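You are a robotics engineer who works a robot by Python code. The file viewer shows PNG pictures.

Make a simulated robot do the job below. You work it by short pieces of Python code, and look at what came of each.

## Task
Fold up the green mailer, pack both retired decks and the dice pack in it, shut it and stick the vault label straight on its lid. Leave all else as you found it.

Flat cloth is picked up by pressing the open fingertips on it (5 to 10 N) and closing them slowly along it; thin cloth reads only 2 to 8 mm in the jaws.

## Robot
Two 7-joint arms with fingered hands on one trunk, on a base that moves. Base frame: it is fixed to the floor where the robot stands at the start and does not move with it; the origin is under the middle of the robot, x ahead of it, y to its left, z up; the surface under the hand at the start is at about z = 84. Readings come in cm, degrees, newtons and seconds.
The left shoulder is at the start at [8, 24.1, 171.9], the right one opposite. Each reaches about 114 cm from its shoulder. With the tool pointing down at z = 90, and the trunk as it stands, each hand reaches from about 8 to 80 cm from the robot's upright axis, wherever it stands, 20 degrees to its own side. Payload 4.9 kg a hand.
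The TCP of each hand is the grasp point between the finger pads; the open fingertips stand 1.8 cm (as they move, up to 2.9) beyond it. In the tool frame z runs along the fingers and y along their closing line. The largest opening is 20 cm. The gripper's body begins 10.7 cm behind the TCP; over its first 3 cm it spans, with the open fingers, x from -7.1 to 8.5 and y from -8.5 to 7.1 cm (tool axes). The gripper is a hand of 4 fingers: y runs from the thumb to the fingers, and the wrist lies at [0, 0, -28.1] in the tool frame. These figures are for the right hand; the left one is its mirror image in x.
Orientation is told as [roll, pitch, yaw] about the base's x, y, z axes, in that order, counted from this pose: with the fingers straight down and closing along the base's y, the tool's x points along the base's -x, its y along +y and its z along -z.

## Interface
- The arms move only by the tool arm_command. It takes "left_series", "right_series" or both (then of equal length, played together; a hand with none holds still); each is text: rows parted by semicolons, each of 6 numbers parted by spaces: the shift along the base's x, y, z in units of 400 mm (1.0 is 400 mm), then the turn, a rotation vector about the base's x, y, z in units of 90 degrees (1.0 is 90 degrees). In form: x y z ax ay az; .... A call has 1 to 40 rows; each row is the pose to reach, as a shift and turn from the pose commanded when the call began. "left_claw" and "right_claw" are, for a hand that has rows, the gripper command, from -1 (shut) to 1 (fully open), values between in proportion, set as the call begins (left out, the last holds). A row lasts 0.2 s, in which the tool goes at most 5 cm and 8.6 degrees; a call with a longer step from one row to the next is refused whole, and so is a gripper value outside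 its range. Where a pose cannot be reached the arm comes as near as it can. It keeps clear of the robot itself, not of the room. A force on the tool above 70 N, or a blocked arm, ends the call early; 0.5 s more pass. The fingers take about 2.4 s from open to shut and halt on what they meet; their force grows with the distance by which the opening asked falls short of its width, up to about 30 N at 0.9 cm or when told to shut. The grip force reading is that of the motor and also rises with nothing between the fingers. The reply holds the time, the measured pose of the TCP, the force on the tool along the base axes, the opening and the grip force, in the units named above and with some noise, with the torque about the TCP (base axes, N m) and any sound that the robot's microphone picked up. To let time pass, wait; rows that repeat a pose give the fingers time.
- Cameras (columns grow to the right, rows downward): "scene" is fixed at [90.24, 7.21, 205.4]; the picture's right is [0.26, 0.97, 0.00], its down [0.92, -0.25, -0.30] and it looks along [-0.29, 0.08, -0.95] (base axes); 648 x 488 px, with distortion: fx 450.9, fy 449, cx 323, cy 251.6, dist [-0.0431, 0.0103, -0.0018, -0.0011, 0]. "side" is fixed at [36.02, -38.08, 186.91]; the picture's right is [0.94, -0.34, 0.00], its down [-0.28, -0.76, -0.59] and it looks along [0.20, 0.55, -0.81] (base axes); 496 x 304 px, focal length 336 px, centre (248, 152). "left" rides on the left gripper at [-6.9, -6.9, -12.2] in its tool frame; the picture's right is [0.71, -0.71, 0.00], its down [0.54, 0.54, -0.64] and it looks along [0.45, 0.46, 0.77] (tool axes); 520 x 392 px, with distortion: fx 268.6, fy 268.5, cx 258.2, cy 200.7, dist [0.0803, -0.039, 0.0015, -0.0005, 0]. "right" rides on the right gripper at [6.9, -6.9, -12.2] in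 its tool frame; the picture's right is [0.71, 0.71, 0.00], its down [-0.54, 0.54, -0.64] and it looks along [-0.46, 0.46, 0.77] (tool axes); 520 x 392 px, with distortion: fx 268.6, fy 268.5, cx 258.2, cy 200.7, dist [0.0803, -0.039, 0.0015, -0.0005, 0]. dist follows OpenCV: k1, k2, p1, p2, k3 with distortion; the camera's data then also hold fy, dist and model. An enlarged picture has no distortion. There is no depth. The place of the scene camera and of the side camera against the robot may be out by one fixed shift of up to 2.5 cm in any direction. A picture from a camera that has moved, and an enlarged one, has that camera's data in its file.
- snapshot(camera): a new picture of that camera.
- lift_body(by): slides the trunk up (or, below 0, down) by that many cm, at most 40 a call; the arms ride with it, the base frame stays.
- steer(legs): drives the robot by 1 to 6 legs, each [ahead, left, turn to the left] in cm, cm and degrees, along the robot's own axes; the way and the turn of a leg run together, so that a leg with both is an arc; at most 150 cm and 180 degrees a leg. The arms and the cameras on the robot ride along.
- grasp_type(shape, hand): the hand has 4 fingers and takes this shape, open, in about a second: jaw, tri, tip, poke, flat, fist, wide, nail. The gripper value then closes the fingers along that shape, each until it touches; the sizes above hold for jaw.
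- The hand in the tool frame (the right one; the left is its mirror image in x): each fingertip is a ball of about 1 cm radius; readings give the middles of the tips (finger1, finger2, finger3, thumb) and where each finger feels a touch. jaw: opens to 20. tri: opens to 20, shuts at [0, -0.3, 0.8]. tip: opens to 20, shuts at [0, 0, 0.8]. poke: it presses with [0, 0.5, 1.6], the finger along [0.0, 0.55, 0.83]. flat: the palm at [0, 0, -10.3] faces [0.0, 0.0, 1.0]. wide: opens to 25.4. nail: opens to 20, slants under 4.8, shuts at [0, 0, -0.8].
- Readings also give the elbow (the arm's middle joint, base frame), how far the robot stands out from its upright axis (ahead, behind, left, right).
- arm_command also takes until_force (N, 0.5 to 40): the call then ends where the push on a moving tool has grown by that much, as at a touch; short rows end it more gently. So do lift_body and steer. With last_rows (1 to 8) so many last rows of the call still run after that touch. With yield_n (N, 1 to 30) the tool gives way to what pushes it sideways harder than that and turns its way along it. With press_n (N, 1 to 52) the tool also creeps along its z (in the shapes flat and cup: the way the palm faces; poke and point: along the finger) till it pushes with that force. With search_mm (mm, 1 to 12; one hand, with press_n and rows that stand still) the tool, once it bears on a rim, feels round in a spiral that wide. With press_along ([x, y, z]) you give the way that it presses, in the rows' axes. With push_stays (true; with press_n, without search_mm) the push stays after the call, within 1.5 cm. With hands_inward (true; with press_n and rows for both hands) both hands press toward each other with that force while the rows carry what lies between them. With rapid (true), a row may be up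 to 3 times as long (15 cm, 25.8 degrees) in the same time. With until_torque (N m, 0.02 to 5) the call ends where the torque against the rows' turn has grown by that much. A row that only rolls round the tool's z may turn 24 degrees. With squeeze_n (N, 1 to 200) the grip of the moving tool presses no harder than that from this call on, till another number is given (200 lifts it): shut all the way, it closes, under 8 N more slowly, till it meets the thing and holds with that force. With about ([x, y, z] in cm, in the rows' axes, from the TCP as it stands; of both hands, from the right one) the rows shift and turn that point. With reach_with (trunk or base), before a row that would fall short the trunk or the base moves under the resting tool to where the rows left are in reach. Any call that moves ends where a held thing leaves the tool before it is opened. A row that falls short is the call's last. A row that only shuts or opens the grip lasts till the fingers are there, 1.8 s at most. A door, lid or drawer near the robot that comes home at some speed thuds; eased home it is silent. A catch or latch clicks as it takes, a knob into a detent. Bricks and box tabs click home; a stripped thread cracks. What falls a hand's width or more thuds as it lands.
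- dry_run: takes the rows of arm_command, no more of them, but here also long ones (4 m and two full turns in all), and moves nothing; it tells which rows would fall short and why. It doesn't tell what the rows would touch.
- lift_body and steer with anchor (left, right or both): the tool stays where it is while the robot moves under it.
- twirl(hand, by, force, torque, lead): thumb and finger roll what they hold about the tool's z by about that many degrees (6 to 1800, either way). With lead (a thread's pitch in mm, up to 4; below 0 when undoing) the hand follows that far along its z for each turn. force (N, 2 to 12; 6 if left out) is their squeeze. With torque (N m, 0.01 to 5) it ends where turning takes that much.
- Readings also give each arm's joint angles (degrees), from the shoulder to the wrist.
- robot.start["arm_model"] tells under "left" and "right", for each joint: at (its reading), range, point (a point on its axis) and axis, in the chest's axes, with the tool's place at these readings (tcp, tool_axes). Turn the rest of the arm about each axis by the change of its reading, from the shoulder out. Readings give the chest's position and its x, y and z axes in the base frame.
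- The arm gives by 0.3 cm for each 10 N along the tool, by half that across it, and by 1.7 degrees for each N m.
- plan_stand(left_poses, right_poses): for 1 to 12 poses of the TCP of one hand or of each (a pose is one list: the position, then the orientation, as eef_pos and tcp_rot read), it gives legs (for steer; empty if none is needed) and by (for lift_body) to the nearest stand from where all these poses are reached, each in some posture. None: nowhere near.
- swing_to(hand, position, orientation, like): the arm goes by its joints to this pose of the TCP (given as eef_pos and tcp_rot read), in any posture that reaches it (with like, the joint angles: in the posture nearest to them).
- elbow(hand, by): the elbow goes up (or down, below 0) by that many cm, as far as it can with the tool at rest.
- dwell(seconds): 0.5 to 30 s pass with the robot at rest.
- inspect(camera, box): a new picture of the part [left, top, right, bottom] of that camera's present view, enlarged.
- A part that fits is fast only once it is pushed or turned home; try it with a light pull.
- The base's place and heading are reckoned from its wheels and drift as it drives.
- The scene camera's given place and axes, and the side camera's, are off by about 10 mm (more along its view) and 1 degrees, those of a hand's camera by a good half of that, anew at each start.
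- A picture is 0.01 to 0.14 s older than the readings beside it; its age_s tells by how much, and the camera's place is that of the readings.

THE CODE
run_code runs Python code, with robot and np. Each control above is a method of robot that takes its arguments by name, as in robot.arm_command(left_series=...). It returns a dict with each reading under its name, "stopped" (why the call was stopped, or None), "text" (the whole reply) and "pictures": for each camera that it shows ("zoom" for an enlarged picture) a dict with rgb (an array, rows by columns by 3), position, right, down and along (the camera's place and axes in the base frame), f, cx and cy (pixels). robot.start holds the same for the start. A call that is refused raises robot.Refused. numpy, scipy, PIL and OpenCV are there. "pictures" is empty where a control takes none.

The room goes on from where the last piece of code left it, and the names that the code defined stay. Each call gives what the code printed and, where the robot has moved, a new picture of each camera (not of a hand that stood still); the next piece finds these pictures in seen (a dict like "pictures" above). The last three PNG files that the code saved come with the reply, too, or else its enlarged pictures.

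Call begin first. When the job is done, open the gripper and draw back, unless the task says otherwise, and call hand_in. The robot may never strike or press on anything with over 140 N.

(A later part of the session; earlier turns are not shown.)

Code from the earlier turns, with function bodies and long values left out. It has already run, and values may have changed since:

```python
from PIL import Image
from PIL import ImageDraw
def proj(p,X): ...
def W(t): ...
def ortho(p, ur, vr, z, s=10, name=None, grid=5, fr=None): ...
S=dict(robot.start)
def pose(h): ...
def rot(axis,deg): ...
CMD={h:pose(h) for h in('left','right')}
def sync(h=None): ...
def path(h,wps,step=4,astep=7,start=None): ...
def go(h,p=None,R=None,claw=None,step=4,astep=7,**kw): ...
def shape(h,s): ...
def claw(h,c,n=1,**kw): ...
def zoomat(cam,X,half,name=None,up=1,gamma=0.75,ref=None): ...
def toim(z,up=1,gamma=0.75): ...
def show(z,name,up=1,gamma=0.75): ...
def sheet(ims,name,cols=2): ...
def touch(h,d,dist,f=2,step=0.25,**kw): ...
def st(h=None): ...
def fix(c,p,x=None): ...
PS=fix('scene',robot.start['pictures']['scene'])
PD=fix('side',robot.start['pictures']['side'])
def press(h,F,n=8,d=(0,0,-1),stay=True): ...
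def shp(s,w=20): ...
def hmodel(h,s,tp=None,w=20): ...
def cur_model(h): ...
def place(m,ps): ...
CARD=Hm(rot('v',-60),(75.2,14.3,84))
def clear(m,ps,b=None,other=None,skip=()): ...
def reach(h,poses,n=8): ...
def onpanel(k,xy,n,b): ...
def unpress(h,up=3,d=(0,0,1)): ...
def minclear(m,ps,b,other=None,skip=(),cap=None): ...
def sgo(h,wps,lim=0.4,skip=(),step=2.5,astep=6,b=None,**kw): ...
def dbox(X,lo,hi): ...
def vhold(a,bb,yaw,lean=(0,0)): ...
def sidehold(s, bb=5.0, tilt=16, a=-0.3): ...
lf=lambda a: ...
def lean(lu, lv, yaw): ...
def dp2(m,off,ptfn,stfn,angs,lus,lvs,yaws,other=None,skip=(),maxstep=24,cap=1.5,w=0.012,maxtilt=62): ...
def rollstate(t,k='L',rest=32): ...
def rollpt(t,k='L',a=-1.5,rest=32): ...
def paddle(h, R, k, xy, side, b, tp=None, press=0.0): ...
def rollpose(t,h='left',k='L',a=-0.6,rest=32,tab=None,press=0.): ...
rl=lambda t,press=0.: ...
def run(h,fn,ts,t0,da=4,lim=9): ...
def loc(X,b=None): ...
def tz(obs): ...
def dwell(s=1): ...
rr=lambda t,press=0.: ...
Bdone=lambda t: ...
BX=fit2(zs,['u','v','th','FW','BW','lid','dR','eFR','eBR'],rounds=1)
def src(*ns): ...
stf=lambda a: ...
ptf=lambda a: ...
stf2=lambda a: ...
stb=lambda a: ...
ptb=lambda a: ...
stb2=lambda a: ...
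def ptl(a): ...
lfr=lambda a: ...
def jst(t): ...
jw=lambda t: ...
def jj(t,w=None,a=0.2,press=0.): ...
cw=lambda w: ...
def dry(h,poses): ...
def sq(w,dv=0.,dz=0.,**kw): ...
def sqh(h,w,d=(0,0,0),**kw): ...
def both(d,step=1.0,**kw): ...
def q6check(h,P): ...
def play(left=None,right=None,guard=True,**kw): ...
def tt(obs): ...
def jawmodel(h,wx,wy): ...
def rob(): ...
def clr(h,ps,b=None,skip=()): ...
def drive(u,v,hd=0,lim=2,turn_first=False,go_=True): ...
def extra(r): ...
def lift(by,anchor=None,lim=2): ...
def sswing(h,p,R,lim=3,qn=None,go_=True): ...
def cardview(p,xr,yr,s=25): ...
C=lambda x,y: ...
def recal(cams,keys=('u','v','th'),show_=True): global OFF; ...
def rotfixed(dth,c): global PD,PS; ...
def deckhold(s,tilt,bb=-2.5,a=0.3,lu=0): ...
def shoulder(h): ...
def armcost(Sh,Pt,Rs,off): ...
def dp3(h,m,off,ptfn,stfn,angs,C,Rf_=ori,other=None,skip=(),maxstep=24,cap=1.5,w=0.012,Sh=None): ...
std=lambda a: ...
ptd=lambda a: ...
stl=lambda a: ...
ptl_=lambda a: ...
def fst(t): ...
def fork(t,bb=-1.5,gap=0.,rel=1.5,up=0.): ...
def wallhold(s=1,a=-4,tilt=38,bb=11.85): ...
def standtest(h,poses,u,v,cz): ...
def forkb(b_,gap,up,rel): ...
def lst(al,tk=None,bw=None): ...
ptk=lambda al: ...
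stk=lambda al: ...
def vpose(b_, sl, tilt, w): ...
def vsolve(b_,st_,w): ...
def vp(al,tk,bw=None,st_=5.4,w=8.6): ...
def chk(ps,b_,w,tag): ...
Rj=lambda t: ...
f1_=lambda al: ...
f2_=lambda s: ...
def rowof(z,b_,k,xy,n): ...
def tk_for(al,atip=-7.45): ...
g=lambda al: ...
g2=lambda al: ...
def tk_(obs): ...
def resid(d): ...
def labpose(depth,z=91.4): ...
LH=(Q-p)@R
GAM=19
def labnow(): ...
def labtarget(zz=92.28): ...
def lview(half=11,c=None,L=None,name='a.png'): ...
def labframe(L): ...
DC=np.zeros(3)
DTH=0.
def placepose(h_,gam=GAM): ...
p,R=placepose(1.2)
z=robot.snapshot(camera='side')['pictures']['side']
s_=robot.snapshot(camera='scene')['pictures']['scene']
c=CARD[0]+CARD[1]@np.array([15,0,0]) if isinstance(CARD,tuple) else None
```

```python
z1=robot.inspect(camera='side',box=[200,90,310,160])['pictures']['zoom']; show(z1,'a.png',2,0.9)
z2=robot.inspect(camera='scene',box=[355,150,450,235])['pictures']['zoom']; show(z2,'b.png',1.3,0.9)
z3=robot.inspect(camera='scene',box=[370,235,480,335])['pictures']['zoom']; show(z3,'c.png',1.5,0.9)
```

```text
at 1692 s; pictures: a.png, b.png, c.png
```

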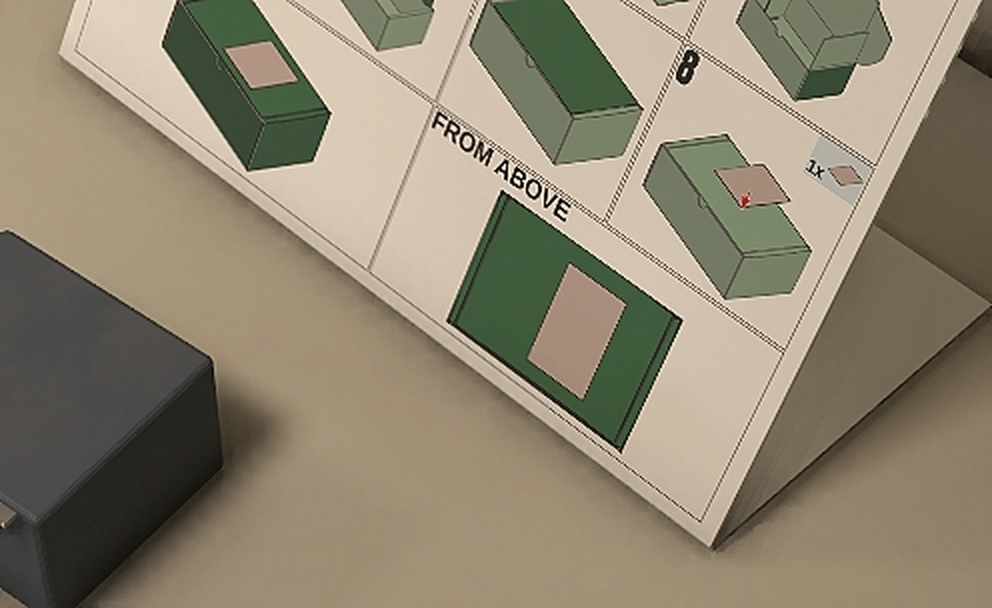

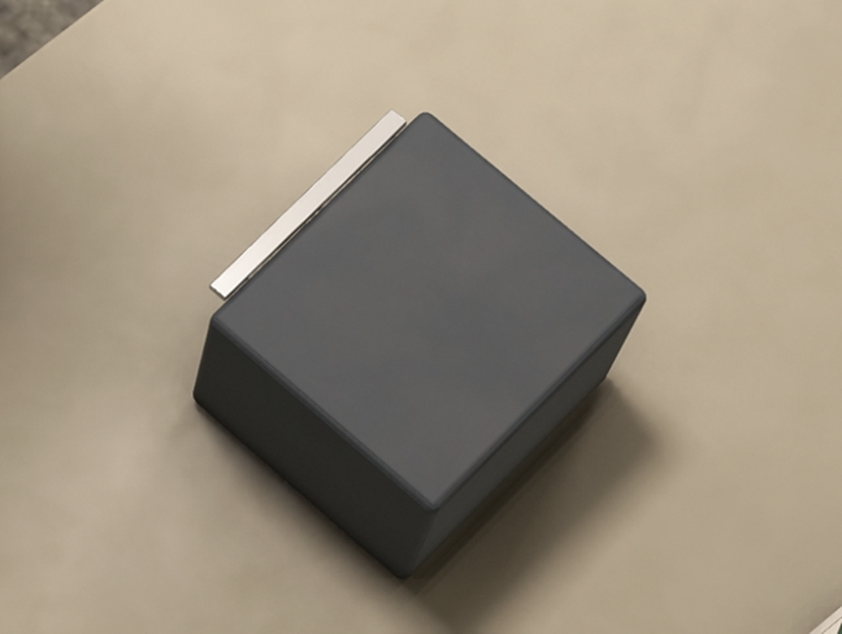

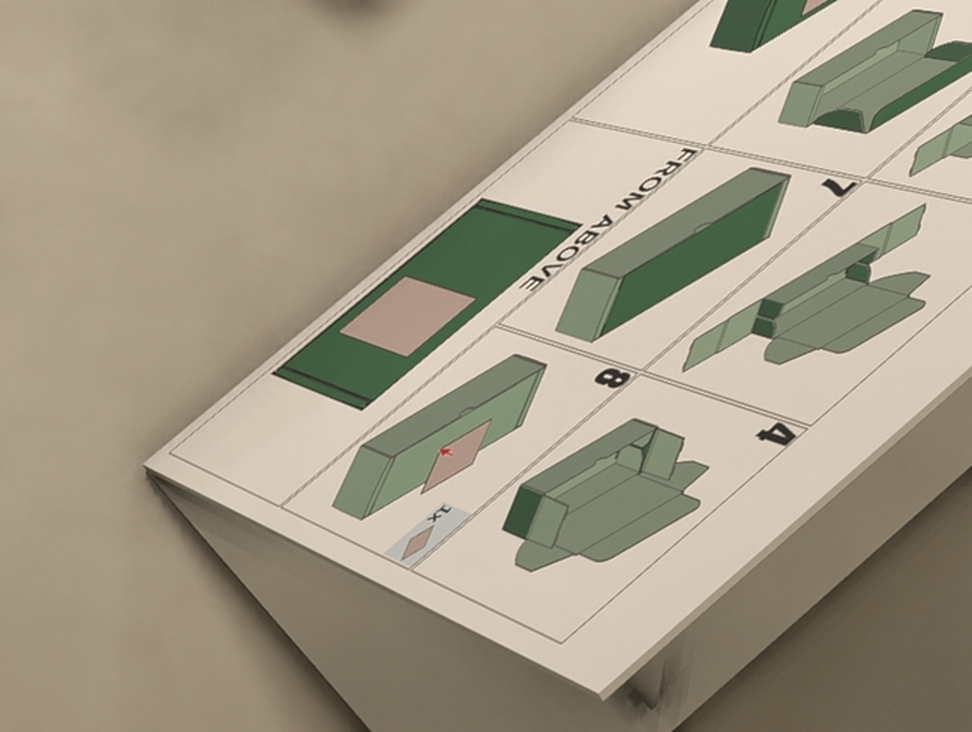

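```python
print(shp('jaw',4))
def pinpose(lu,yaw,w=4,a=4.7,h_=0,b=-1.95):
    R=rot('z',BX['th'])@lean(lu,0,yaw); tp=shp('jaw',w)*[-1,1,1]
    X=tp@R.T; i=np.argsort(X[:,0])[:2]; mid=X[i].mean(0)
    P=onpanel('base',(a,b),0,BX); P[2]=92.3+1.0+0.3+h_
    return P-mid,R
c=rob()
for lu in(-8,-15,-22):
  for yaw in(-225,-135,-45):
    ps=pinpose(lu,yaw); m=hmodel('left','jaw',w=4)
    o=place(cur_model('right'),placepose(0))
    cl=clear(m,ps,BX,o)
    print(lu,yaw,ps[0].round(1),cl['hand'],cl['lid'])
    for (u,cz) in((c[0],164),(c[0],154),(c[0]+7,164)):
        standtest('left',[pinpose(lu,yaw,h_=6),ps],u,c[1],cz)
for (u,cz) in((c[0],164),(c[0],154),(c[0]+7,164),(c[0]+7,158)):
    standtest('right',[placepose(0),(placepose(0)[0]-[6,0,0],placepose(0)[1])],u,c[1],cz)
print(S['chest position'],S['stands out'])
```

```text
[[ 2.97  0.    0.78]
 [ 0.    2.97  0.78]
 [-2.97  0.    0.78]
 [ 0.   -2.97  0.78]]
-8 -225 [ 55.  -29.3  94.7] (4.7, 'f1m') (0.3, 'f1T')
left (np.float64(-24.93187665930336), np.float64(-17.216373783270516), 164) [(0.0, -28, 48, 33, -75, -108), (0.9, -28, 56, 11, -59, -107)]
left (np.float64(-24.93187665930336), np.float64(-17.216373783270516), 154) [(0.0, -27, 46, 51, -91, -108), (0.0, -27, 47, 42, -82, -108)]
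left (np.float64(-17.93187665930336), np.float64(-17.216373783270516), 164) [(0.0, -27, 35, 58, -86, -104), (0.0, -29, 36, 47, -77, -104)]
-8 -135 [ 55.  -29.3  94.7] (3.9, 'cam') (0.3, 'f1T')
left (np.float64(-24.93187665930336), np.float64(-17.216373783270516), 164) [(0.0, -28, 48, 33, -75, -18), (0.9, -28, 56, 11, -59, -17)]
left (np.float64(-24.93187665930336), np.float64(-17.216373783270516), 154) [(0.0, -27, 46, 51, -91, -18), (0.0, -27, 47, 42, -82, -18)]
left (np.float64(-17.93187665930336), np.float64(-17.216373783270516), 164) [(0.0, -28, 35, 58, -86, -14), (0.0, -29, 36, 47, -77, -14)]
-8 -45 [ 55.  -29.3  94.7] (4.7, 'f3m') (0.3, 'f3T')
left (np.float64(-24.93187665930336), np.float64(-17.216373783270516), 164) [(0.0, -28, 48, 33, -75, 71), (0.9, -28, 55, 11, -59, 72)]
left (np.float64(-24.93187665930336), np.float64(-17.216373783270516), 154) [(0.0, -27, 46, 51, -91, 71), (0.0, -27, 47, 42, -82, 71)]
left (np.float64(-17.93187665930336), np.float64(-17.216373783270516), 164) [(0.0, -28, 35, 58, -86, 75), (0.0, -29, 36, 47, -77, 75)]
-15 -225 [ 54.9 -29.3  94.9] (4.1, 'f1m') (0.3, 'f1T')
left (np.float64(-24.93187665930336), np.float64(-17.216373783270516), 164) [(0.0, -28, 41, 47, -75, -105), (0.0, -29, 44, 32, -63, -105)]
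left (np.float64(-24.93187665930336), np.float64(-17.216373783270516), 154) [(0.0, -26, 41, 61, -89, -106), (0.0, -27, 40, 53, -81, -106)]
left (np.float64(-17.93187665930336), np.float64(-17.216373783270516), 164) [(0.0, -27, 30, 65, -83, -102), (0.0, -28, 31, 56, -74, -101)]
-15 -135 [ 54.9 -29.3  94.9] (2.3, 'cam') (0.3, 'f1T')
left (np.float64(-24.93187665930336), np.float64(-17.216373783270516), 164) [(0.0, -28, 41, 47, -75, -15), (0.0, -29, 44, 32, -63, -15)]
left (np.float64(-24.93187665930336), np.float64(-17.216373783270516), 154) [(0.0, -26, 41, 61, -89, -16), (0.0, -27, 40, 53, -81, -16)]
left (np.float64(-17.93187665930336), np.float64(-17.216373783270516), 164) [(0.0, -27, 30, 65, -83, -12), (0.0, -28, 31, 56, -74, -11)]
-15 -45 [ 54.9 -29.3  94.9] (4.1, 'f3m') (0.3, 'f3T')
left (np.float64(-24.93187665930336), np.float64(-17.216373783270516), 164) [(0.0, -28, 41, 47, -75, 74), (0.0, -29, 44, 32, -63, 74)]
left (np.float64(-24.93187665930336), np.float64(-17.216373783270516), 154) [(0.0, -26, 41, 61, -89, 73), (0.0, -27, 40, 53, -81, 73)]
left (np.float64(-17.93187665930336), np.float64(-17.216373783270516), 164) [(0.0, -27, 30, 65, -83, 77), (0.0, -28, 31, 56, -74, 78)]
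-22 -225 [ 54.7 -29.3  95.1] (3.5, 'f1p') (0.3, 'f1T')
left (np.float64(-24.93187665930336), np.float64(-17.216373783270516), 164) [(0.0, -27, 35, 56, -72, -102), (0.0, -29, 37, 44, -63, -101)]
left (np.float64(-24.93187665930336), np.float64(-17.216373783270516), 154) [(0.0, -26, 36, 68, -85, -104), (0.0, -27, 35, 61, -78, -103)]
left (np.float64(-17.93187665930336), np.float64(-17.216373783270516), 164) [(0.0, -27, 26, 71, -79, -99), (0.0, -28, 26, 62, -71, -98)]
-22 -135 [ 54.7 -29.3  95.1] (1.0, 'cam') (0.3, 'f1T')
left (np.float64(-24.93187665930336), np.float64(-17.216373783270516), 164) [(0.0, -27, 35, 56, -72, -12), (0.0, -29, 37, 44, -63, -11)]
left (np.float64(-24.93187665930336), np.float64(-17.216373783270516), 154) [(0.0, -26, 36, 68, -85, -14), (0.0, -27, 35, 61, -78, -13)]
left (np.float64(-17.93187665930336), np.float64(-17.216373783270516), 164) [(0.0, -27, 26, 71, -79, -9), (0.0, -28, 26, 62, -71, -8)]
-22 -45 [ 54.7 -29.3  95.1] (3.5, 'f3p') (0.3, 'f3T')
left (np.float64(-24.93187665930336), np.float64(-17.216373783270516), 164) [(0.0, -27, 35, 56, -72, 77), (0.0, -29, 37, 44, -63, 78)]
left (np.float64(-24.93187665930336), np.float64(-17.216373783270516), 154) [(0.0, -26, 36, 68, -85, 75), (0.0, -27, 35, 61, -78, 76)]
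left (np.float64(-17.93187665930336), np.float64(-17.216373783270516), 164) [(0.0, -27, 26, 71, -79, 80), (0.0, -28, 26, 62, -71, 81)]
right (np.float64(-24.93187665930336), np.float64(-17.216373783270516), 164) [(0.0, 1, -9, 84, -15, 121), (0.0, 3, -17, 90, -14, 125)]
right (np.float64(-24.93187665930336), np.float64(-17.216373783270516), 154) [(0.0, 3, -12, 101, -22, 84), (0.0, 3, -20, 107, -21, 85)]
right (np.float64(-17.93187665930336), np.float64(-17.216373783270516), 164) [(0.0, 36, -24, 91, 0, 32), (0.0, 27, -30, 96, 2, 24)]
right (np.float64(-17.93187665930336), np.float64(-17.216373783270516), 158) [(0.0, 1, -20, 102, -17, 99), (0.0, 2, -28, 106, -15, 106)]
[-14.73, -25.98, 164.26] [70.7, 30.0, 34.7, 32.9]
at 1692 s; pictures: none, as the robot has not moved
```

```python
DC=np.array([-0.1,-0.25,0.])
p,R=placepose(0.5); go('right',p,R,step=0.5); dwell(0.6); st('right')
c=np.array([BX['u'],BX['v'],92.3])
zs=[fix('scene',zoomat('scene',c,15,ref=PS)),fix('side',zoomat('side',c,14,ref=PD))]
ims=[ortho(z_,(38,59),(-41,-13),92.3,s=36,grid=1) for z_ in zs]
ims[0].save('a.png'); ims[1].save('b.png')
print(labnow().round(2)); print(labtarget().round(2))
```

```text
R p [ 43.4  -29.21  96.61] rpy [  63.9   42.5 -107.6] F [-0.22  0.2  -0.08] w 0.09 gf 12.1 elb [-21. -39. 120.] q [  9 -11 -22  86 109  14 -64] {'f1': [44.32, -28.81, 96.85], 'f2': [44.4, -29.64, 96.94], 'th': [44.02, -28.93, 96.06]}
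[[ 43.28 -25.59  96.46]
 [ 43.17 -33.02  96.46]
 [ 53.78 -33.28  92.77]
 [ 53.89 -25.81  92.76]]
[[ 42.81 -25.25  92.28]
 [ 42.64 -32.71  92.28]
 [ 53.87 -32.97  92.28]
 [ 54.05 -25.51  92.28]]
at 1693 s; pictures: scene, right, side, a.png, b.png
```

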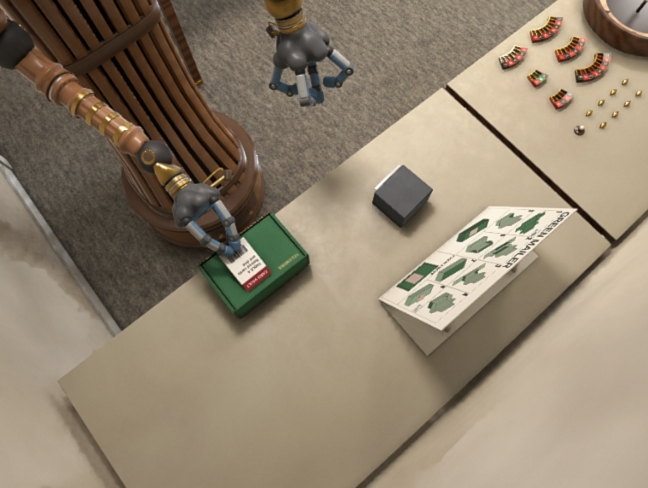

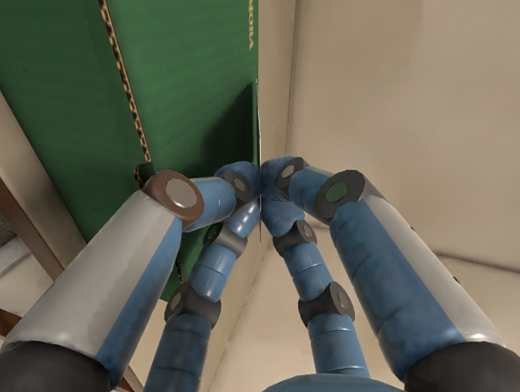

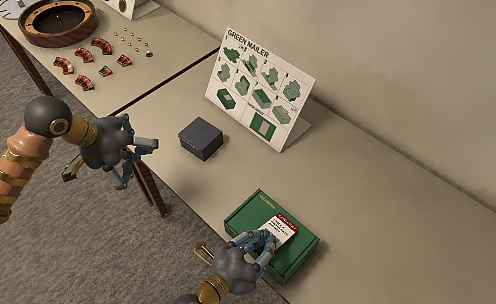

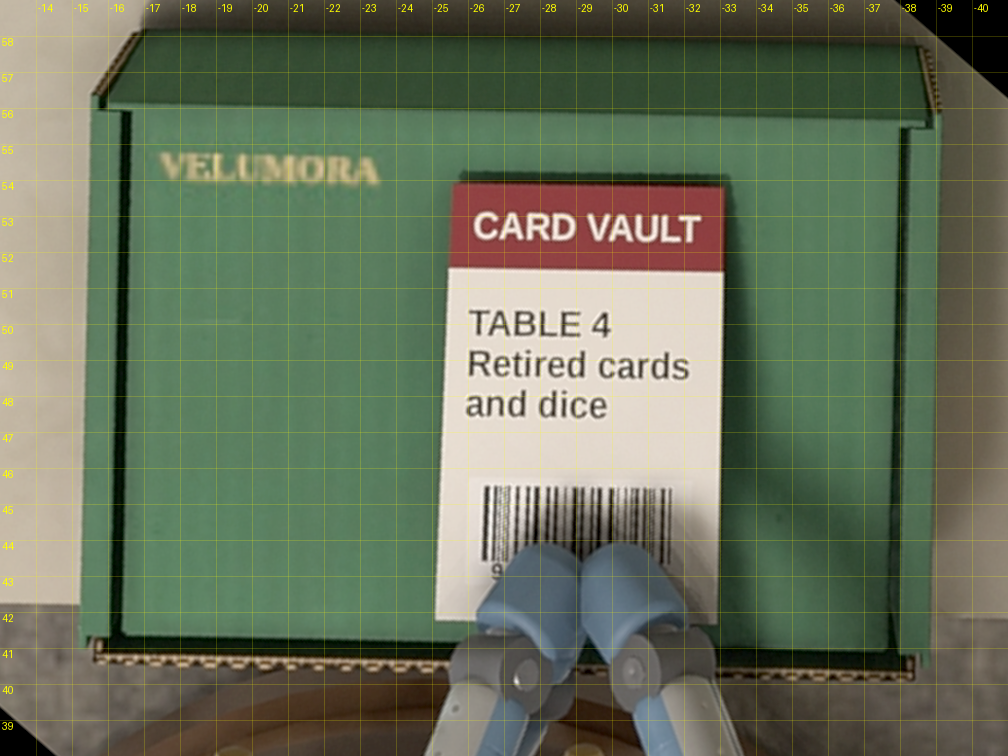

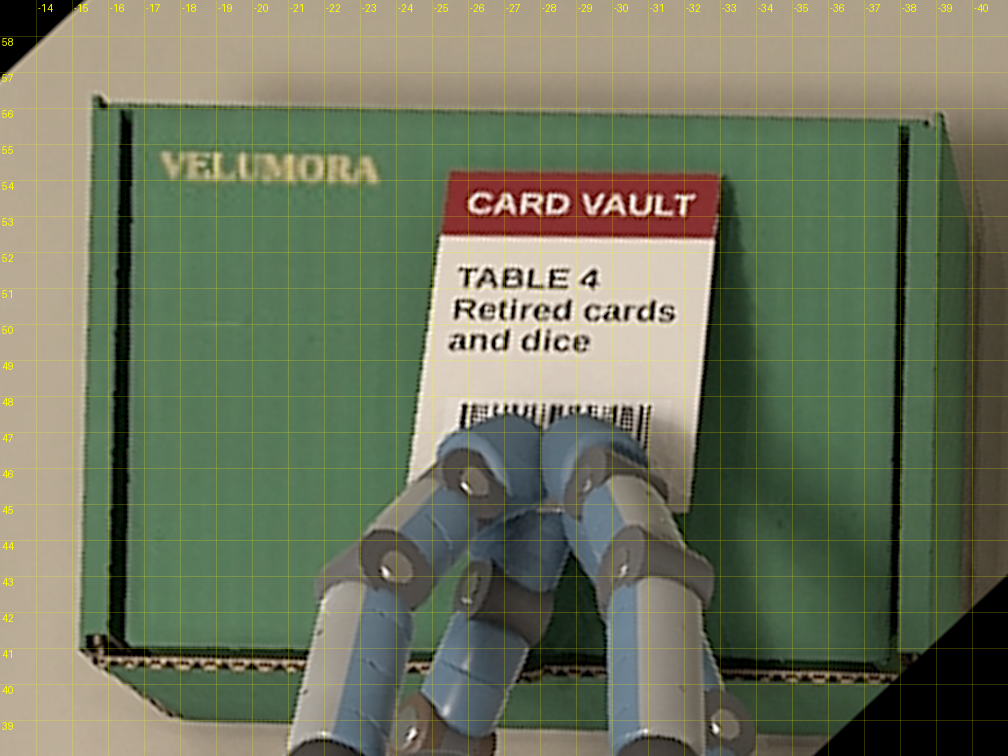

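```python
DTH=-0.3
p,R=placepose(0.5); go('right',p,R,step=0.5)
shape('left','jaw'); claw('left',cw(4),n=10,squeeze_n=200) if False else claw('left',cw(4),n=10)
dwell(.5); st('left'); print(S['left_fingertips'])
ph,Rh=pinpose(-20,-225,h_=10)
wps=[((46,-8,113),lean(-20,0,-180)),(ph+[1,0,4],Rh),(ph,Rh)]
reach('left',path('left',wps))
sgo('left',wps,lim=1.5)
dwell(.6); st()
```

```text
L p [ 33.05   8.79 110.97] rpy [  18.4   17.3 -132. ] F [-0.23 -0.18  0.35] w 3.87 gf 0.1 elb [-17.   7. 120.] q [  1  -5   2 126   2 -95 -47] 
[[-3.03, -0.02, 0.83], [0.01, 2.96, 0.77], [2.81, 0.01, 0.85], [0.02, -2.87, 0.79]]
left (row,err,q4,q6,q7,col,elbow v) [(0, np.float64(0.0), 122, -96, -51, 26, 7), (2, np.float64(0.0), 116, -98, -59, 28, 6), (4, np.float64(0.0), 109, -99, -67, 30, 5), (6, np.float64(0.0), 101, -99, -75, 32, 3), (9, np.float64(0.0), 88, -94, -87, 34, -1), (11, np.float64(0.0), 76, -89, -96, 35, -4), (13, np.float64(0.0), 61, -83, -105, 37, -8), (15, np.float64(0.0), 59, -78, -104, 36, -7)]
L p [ 54.62 -29.26 105.07] rpy [-14.5  13.9 131.9] F [ 0.34  0.39 -0.23] w 3.87 gf 0.1 elb [ 11.  -4. 131.] q [-18  37 -22  62   1 -80 -98] 
R p [ 43.38 -29.22  96.55] rpy [  63.9   42.5 -107.7] F [ 0.18 -0.42  0.16] w 0.04 gf 12.1 elb [-21. -39. 120.] q [  9 -12 -22  87 108  14 -64] {'f1': [44.3, -28.78, 96.78], 'f2': [44.3, -29.64, 96.82], 'th': [44.12, -28.94, 96.08]}
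at 1708 s; pictures: scene, left, side
```

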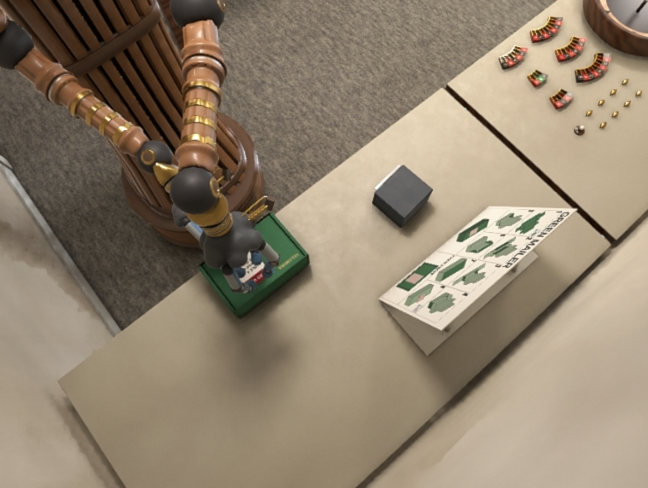

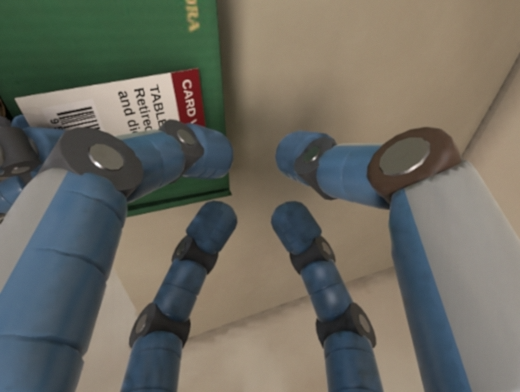

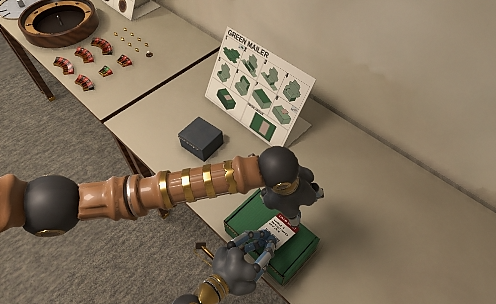

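```python
p,R=placepose(-0.05); go('right',p,R,step=0.15); dwell(0.8); st('right')
ph,Rh=pinpose(-20,-225,h_=1.5)
sgo('left',[(ph,Rh)],lim=0.5,step=1.5); dwell(.6); st()
def ltips():
    p,R=pose('left'); return np.array(S['left_fingertips'])@R.T+p
print(ltips().round(2))
c=np.array([52,-29.3,93.])
zs=[fix('scene',zoomat('scene',c,9,ref=PS)),fix('side',zoomat('side',c,8,ref=PD))]
ims=[]
for z_,k in((zs[0],1),(zs[1],1.3)):
    I=toim(z_,k); d=ImageDraw.Draw(I)
    for X,col in((ltips(),'red'),(labtarget(),'yellow')):
        for x in X:
            c_=(proj(z_,W(x))+.5)*k-.5; d.ellipse([c_[0]-3,c_[1]-3,c_[0]+3,c_[1]+3],outline=col)
    ims.append(I)
sheet(ims,'a.png',2)
```

```text
R p [ 43.42 -29.25  96.1 ] rpy [  63.9   42.7 -107.8] F [-0.07 -0.07  0.04] w 0.02 gf 12.0 elb [-21. -39. 120.] q [ 10 -11 -23  86 105  13 -60] {'f1': [44.43, -28.86, 96.28], 'f2': [44.28, -29.77, 96.43], 'th': [44.07, -29.07, 95.61]}
L p [ 54.71 -29.37  96.65] rpy [-14.5  13.9 131.9] F [ 0.22 -0.26  0.23] w 3.87 gf 0.1 elb [ 12.  -6. 131.] q [-20  38 -23  48   1 -68 -96] 
R p [ 43.42 -29.26  96.1 ] rpy [  63.9   42.7 -107.8] F [ 0.05  0.09 -0.24] w 0.06 gf 12.4 elb [-21. -39. 120.] q [ 10 -11 -23  86 105  13 -60] {'f1': [44.43, -28.9, 96.28], 'f2': [44.28, -29.69, 96.35], 'th': [44.01, -29.04, 95.59]}
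[[ 53.04 -27.18  95.15]
 [ 52.97 -31.43  95.21]
 [ 56.82 -31.42  96.52]
 [ 56.95 -27.41  96.61]]
at 1712 s; pictures: scene, right, left, side, a.png
```

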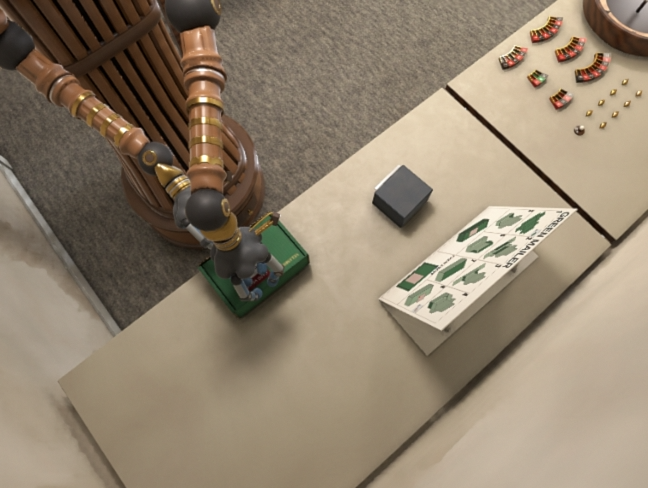

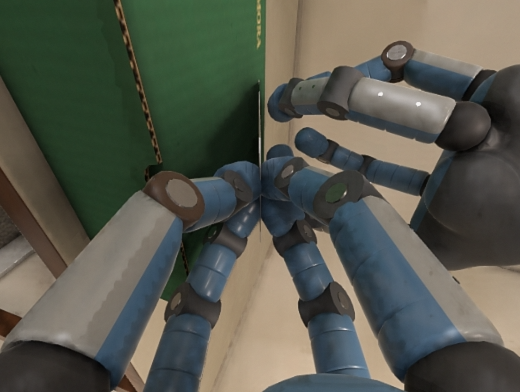

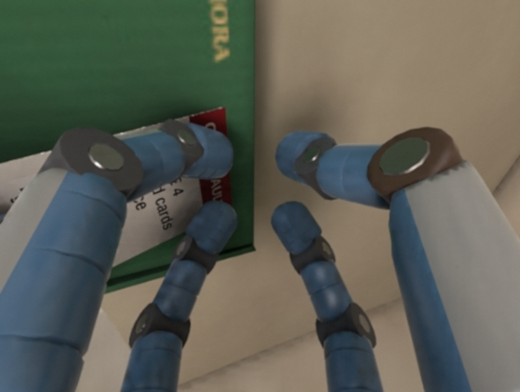

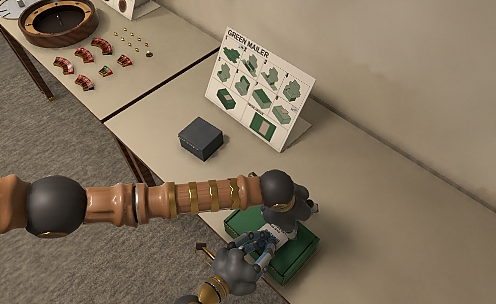

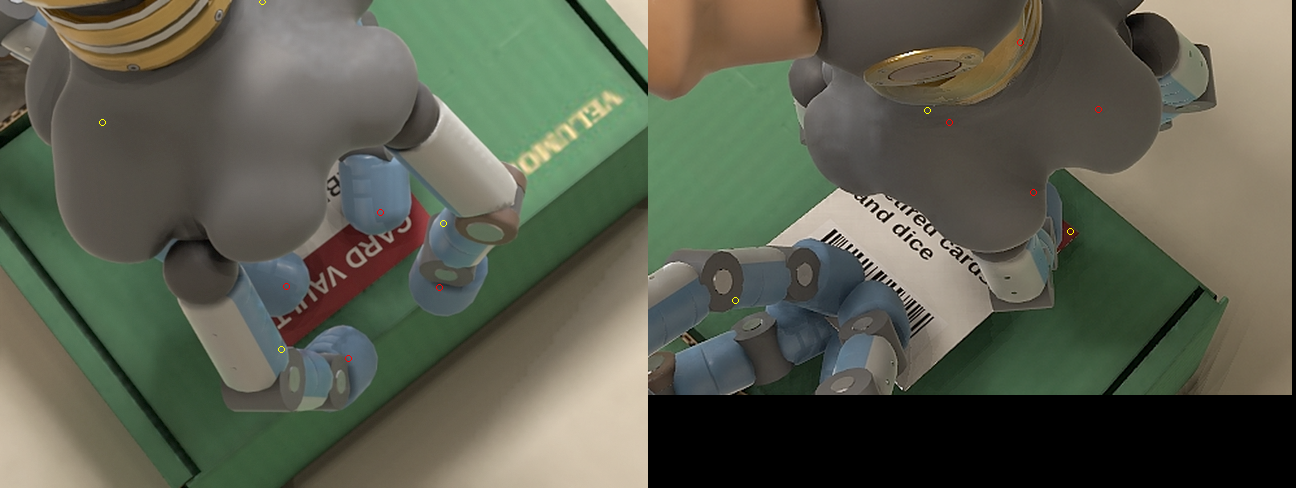

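```python
go('left',CMD['left'][0]+[0.35,0,-0.6],step=0.5)
r=touch('left',(0,0,-1),1.8,f=1.5,step=0.12); print(r['stopped']); sync('left'); dwell(0.8); st(); print(ltips().round(2))
```

```text
>> stopped in row 7 (left hand): the force on the tool changed by as much as was asked; the commanded pose now lies on the row's line, as far along as the tool got
stopped in row 7 (left hand): the force on the tool changed by as much as was asked; the commanded pose now lies on the row's line, as far along as the tool got
L p [ 55.07 -29.44  95.36] rpy [-14.5  13.9 131.9] F [ 0.4  -0.08  1.09] w 3.91 gf 0.2 elb [ 12.  -6. 132.] q [-21  40 -23  43   2 -65 -96] {'f1': [52.78, -27.18, 93.04], 'f2': [52.73, -31.6, 92.96]}
R p [ 43.41 -29.26  96.1 ] rpy [  63.9   42.7 -107.8] F [-0.23  0.04  0.14] w 0.0 gf 11.9 elb [-21. -39. 120.] q [ 10 -11 -23  86 105  13 -60] {'f1': [44.37, -28.86, 96.29], 'f2': [44.32, -29.52, 96.27], 'th': [44.1, -29.02, 95.63]}
[[ 53.39 -27.26  93.86]
 [ 53.32 -31.5   93.92]
 [ 57.17 -31.48  95.23]
 [ 57.4  -27.31  95.34]]
at 1716 s; pictures: scene, left, side
```

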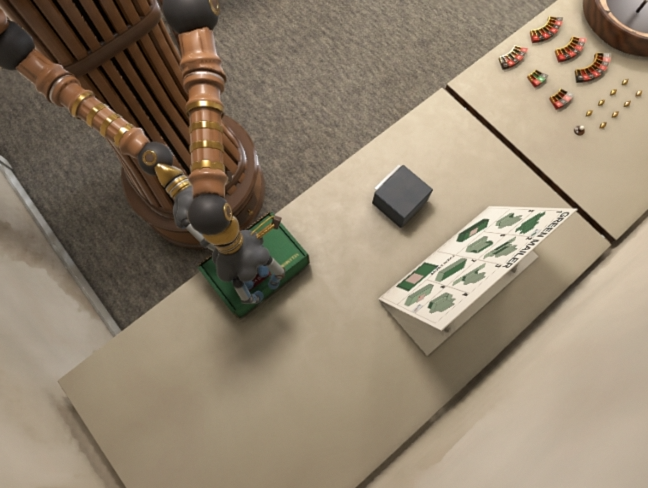

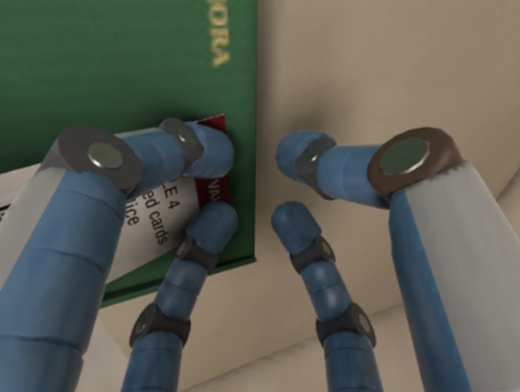

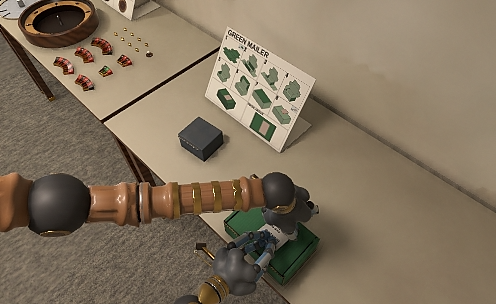

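```python
r=press('left',3,n=8); print(r['stopped']); dwell(.6); st(); print(ltips().round(2))
r=claw('right',cw(1.0),n=5); print(r['stopped']); dwell(.6); st(); print(ltips().round(2)); print(S['right_fingertips'])
m=cur_model('right'); p,R=CMD['right']
for d in(0,1,2,3,4): print(d,minclear(m,(p-[d,0,0],R),BX))
```

```text
None
L p [ 55.14 -29.56  95.29] rpy [-14.5  14.  131.9] F [ 1.02 -0.29  2.98] w 3.91 gf 0.1 elb [ 12.  -6. 132.] q [-21  40 -23  43   2 -65 -96] {'f1': [52.88, -27.37, 92.99], 'f2': [52.74, -31.67, 92.87]}
R p [ 43.39 -29.25  96.1 ] rpy [  63.9   42.7 -107.8] F [-0.52  0.09 -0.34] w 0.01 gf 12.1 elb [-21. -39. 120.] q [ 10 -11 -23  86 105  13 -60] {'f1': [44.41, -28.92, 96.34], 'f2': [44.36, -29.68, 96.35], 'th': [44.02, -29.01, 95.67]}
[[ 53.53 -27.45  93.81]
 [ 53.41 -31.57  93.85]
 [ 57.25 -31.61  95.17]
 [ 57.38 -27.57  95.27]]
None
L p [ 55.14 -29.57  95.32] rpy [-14.5  13.9 131.9] F [ 0.41 -0.32  2.89] w 3.82 gf 0.0 elb [ 12.  -6. 132.] q [-21  40 -23  43   2 -65 -96] {'f1': [53.17, -27.56, 92.88], 'f2': [52.81, -31.67, 92.89]}
R p [ 43.63 -29.13  96.1 ] rpy [  63.9   42.5 -107.9] F [-0.45 -0.14 -0.42] w 1.09 gf 0.0 elb [-21. -39. 120.] q [ 10 -11 -23  86 105  14 -60] {'f3': [44.34, -30.21, 95.79]}
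[[ 53.46 -27.46  93.81]
 [ 53.41 -31.57  93.88]
 [ 57.24 -31.62  95.19]
 [ 57.39 -27.53  95.22]]
[[1.45, 0.11, 0.8], [0.08, 1.52, 0.84], [-1.42, 0.3, 0.81], [-0.11, -1.43, 0.77]]
0 (1.1, 'lid', 'thd')
1 (1.2, 'lid', 'thd')
2 (1.3, 'lid', 'thd')
3 (1.4, 'FW', 'thd')
4 (1.6, 'FW', 'thT')
at 1722 s; pictures: scene, right, side
```

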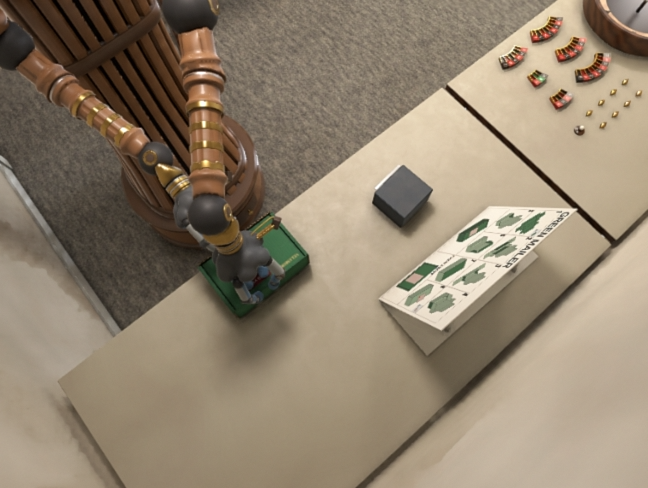

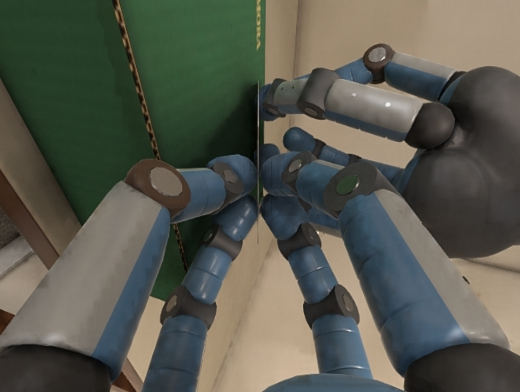

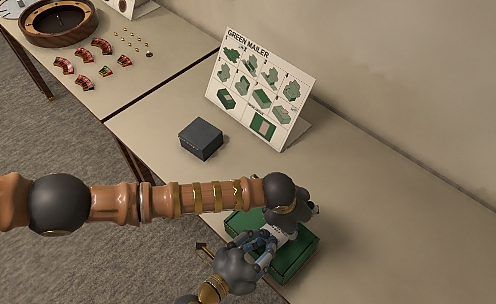

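```python
p,R=CMD['right']
sgo('right',[(p+[-1.0,0,-0.45],R),(p+[-2.6,0,-0.7],R),(p+[-4.5,0,-0.7],R)],lim=0.4,step=0.2)
dwell(.8); st(); print(ltips().round(2))
c=np.array([48,-29.3,92.3])
zs=[fix('scene',zoomat('scene',c,11,ref=PS)),fix('side',zoomat('side',c,9,ref=PD))]
ims=[]
for z_,k in((zs[0],1),(zs[1],1.3)):
    I=toim(z_,k); d=ImageDraw.Draw(I)
    for X,col in((ltips(),'red'),(labtarget(),'yellow')):
        for x in X:
            c_=(proj(z_,W(x))+.5)*k-.5; d.ellipse([c_[0]-3,c_[1]-3,c_[0]+3,c_[1]+3],outline=col)
    ims.append(I)
sheet(ims,'a.png',2)
```

```text
L p [ 55.04 -29.34  95.06] rpy [-14.5  13.8 131.9] F [-0.18  0.59  3.38] w 3.89 gf 0.1 elb [ 12.  -7. 133.] q [-21  40 -23  42   2 -64 -96] {'f1': [53.52, -27.85, 92.52], 'f2': [53.34, -30.85, 92.52]}
R p [ 38.92 -29.09  95.21] rpy [  63.9   42.5 -107.8] F [-0.    0.16  0.21] w 1.04 gf 0.1 elb [-25. -39. 120.] q [ 10 -16 -22  88  95  12 -52] 
[[ 53.41 -27.24  93.64]
 [ 53.23 -31.36  93.53]
 [ 57.14 -31.38  94.93]
 [ 57.29 -27.3   94.96]]
at 1728 s; pictures: scene, right, left, side, a.png
```

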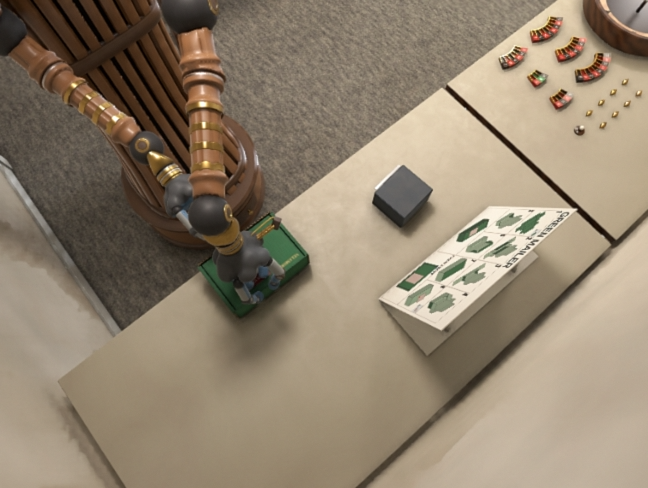

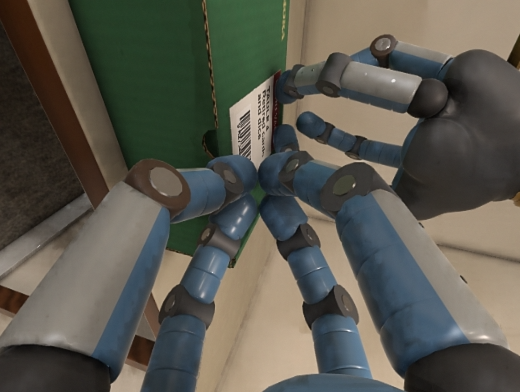

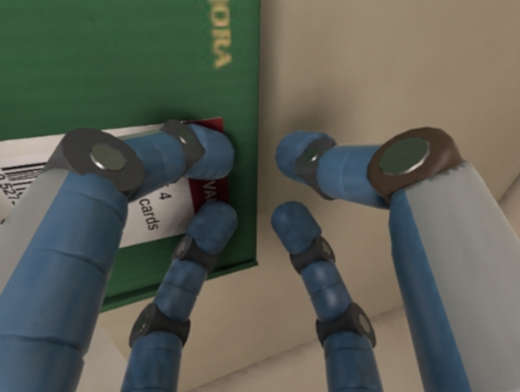

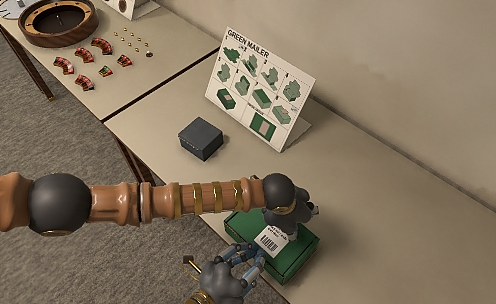

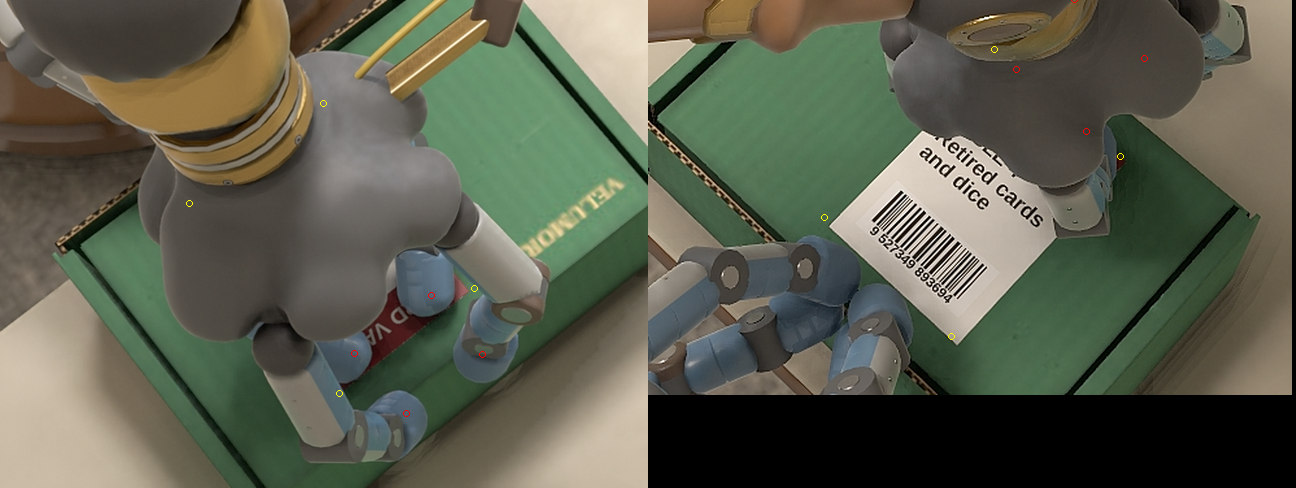

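```python
p,R=CMD['right']; sgo('right',[(p+[-5,0,1],R)],lim=0.4,step=1.5)
unpress('left',2)
ph,Rh=CMD['left']
sgo('left',[(ph+[0,0,5],Rh),(ph+[-3,20,10],Rh)],lim=1)
dwell(.6); st()
def topview(zz=92.25):
    c=np.array([BX['u'],BX['v'],92.3])
    zs=[fix('scene',zoomat('scene',c,15,ref=PS)),fix('side',zoomat('side',c,14,ref=PD))]
    ims=[ortho(z_,(38,59),(-41,-13),zz,s=36,grid=1) for z_ in zs]
    ims[0].save('a.png'); ims[1].save('b.png'); return zs
zs=topview()
```

```text
L p [ 51.87  -9.36 107.52] rpy [-14.5  14.1 131.9] F [-0.03 -0.18 -0.2 ] w 3.86 gf 0.2 elb [  4.   5. 125.] q [   0   23  -21   88    1  -90 -116] 
R p [ 33.92 -28.99  96.27] rpy [  63.9   42.5 -107.8] F [ 0.1   0.19 -0.14] w 1.04 gf 0.1 elb [-30. -38. 122.] q [ 10 -23 -20  94  92  11 -51]
at 1735 s; pictures: scene, right, left, side, a.png, b.png
```

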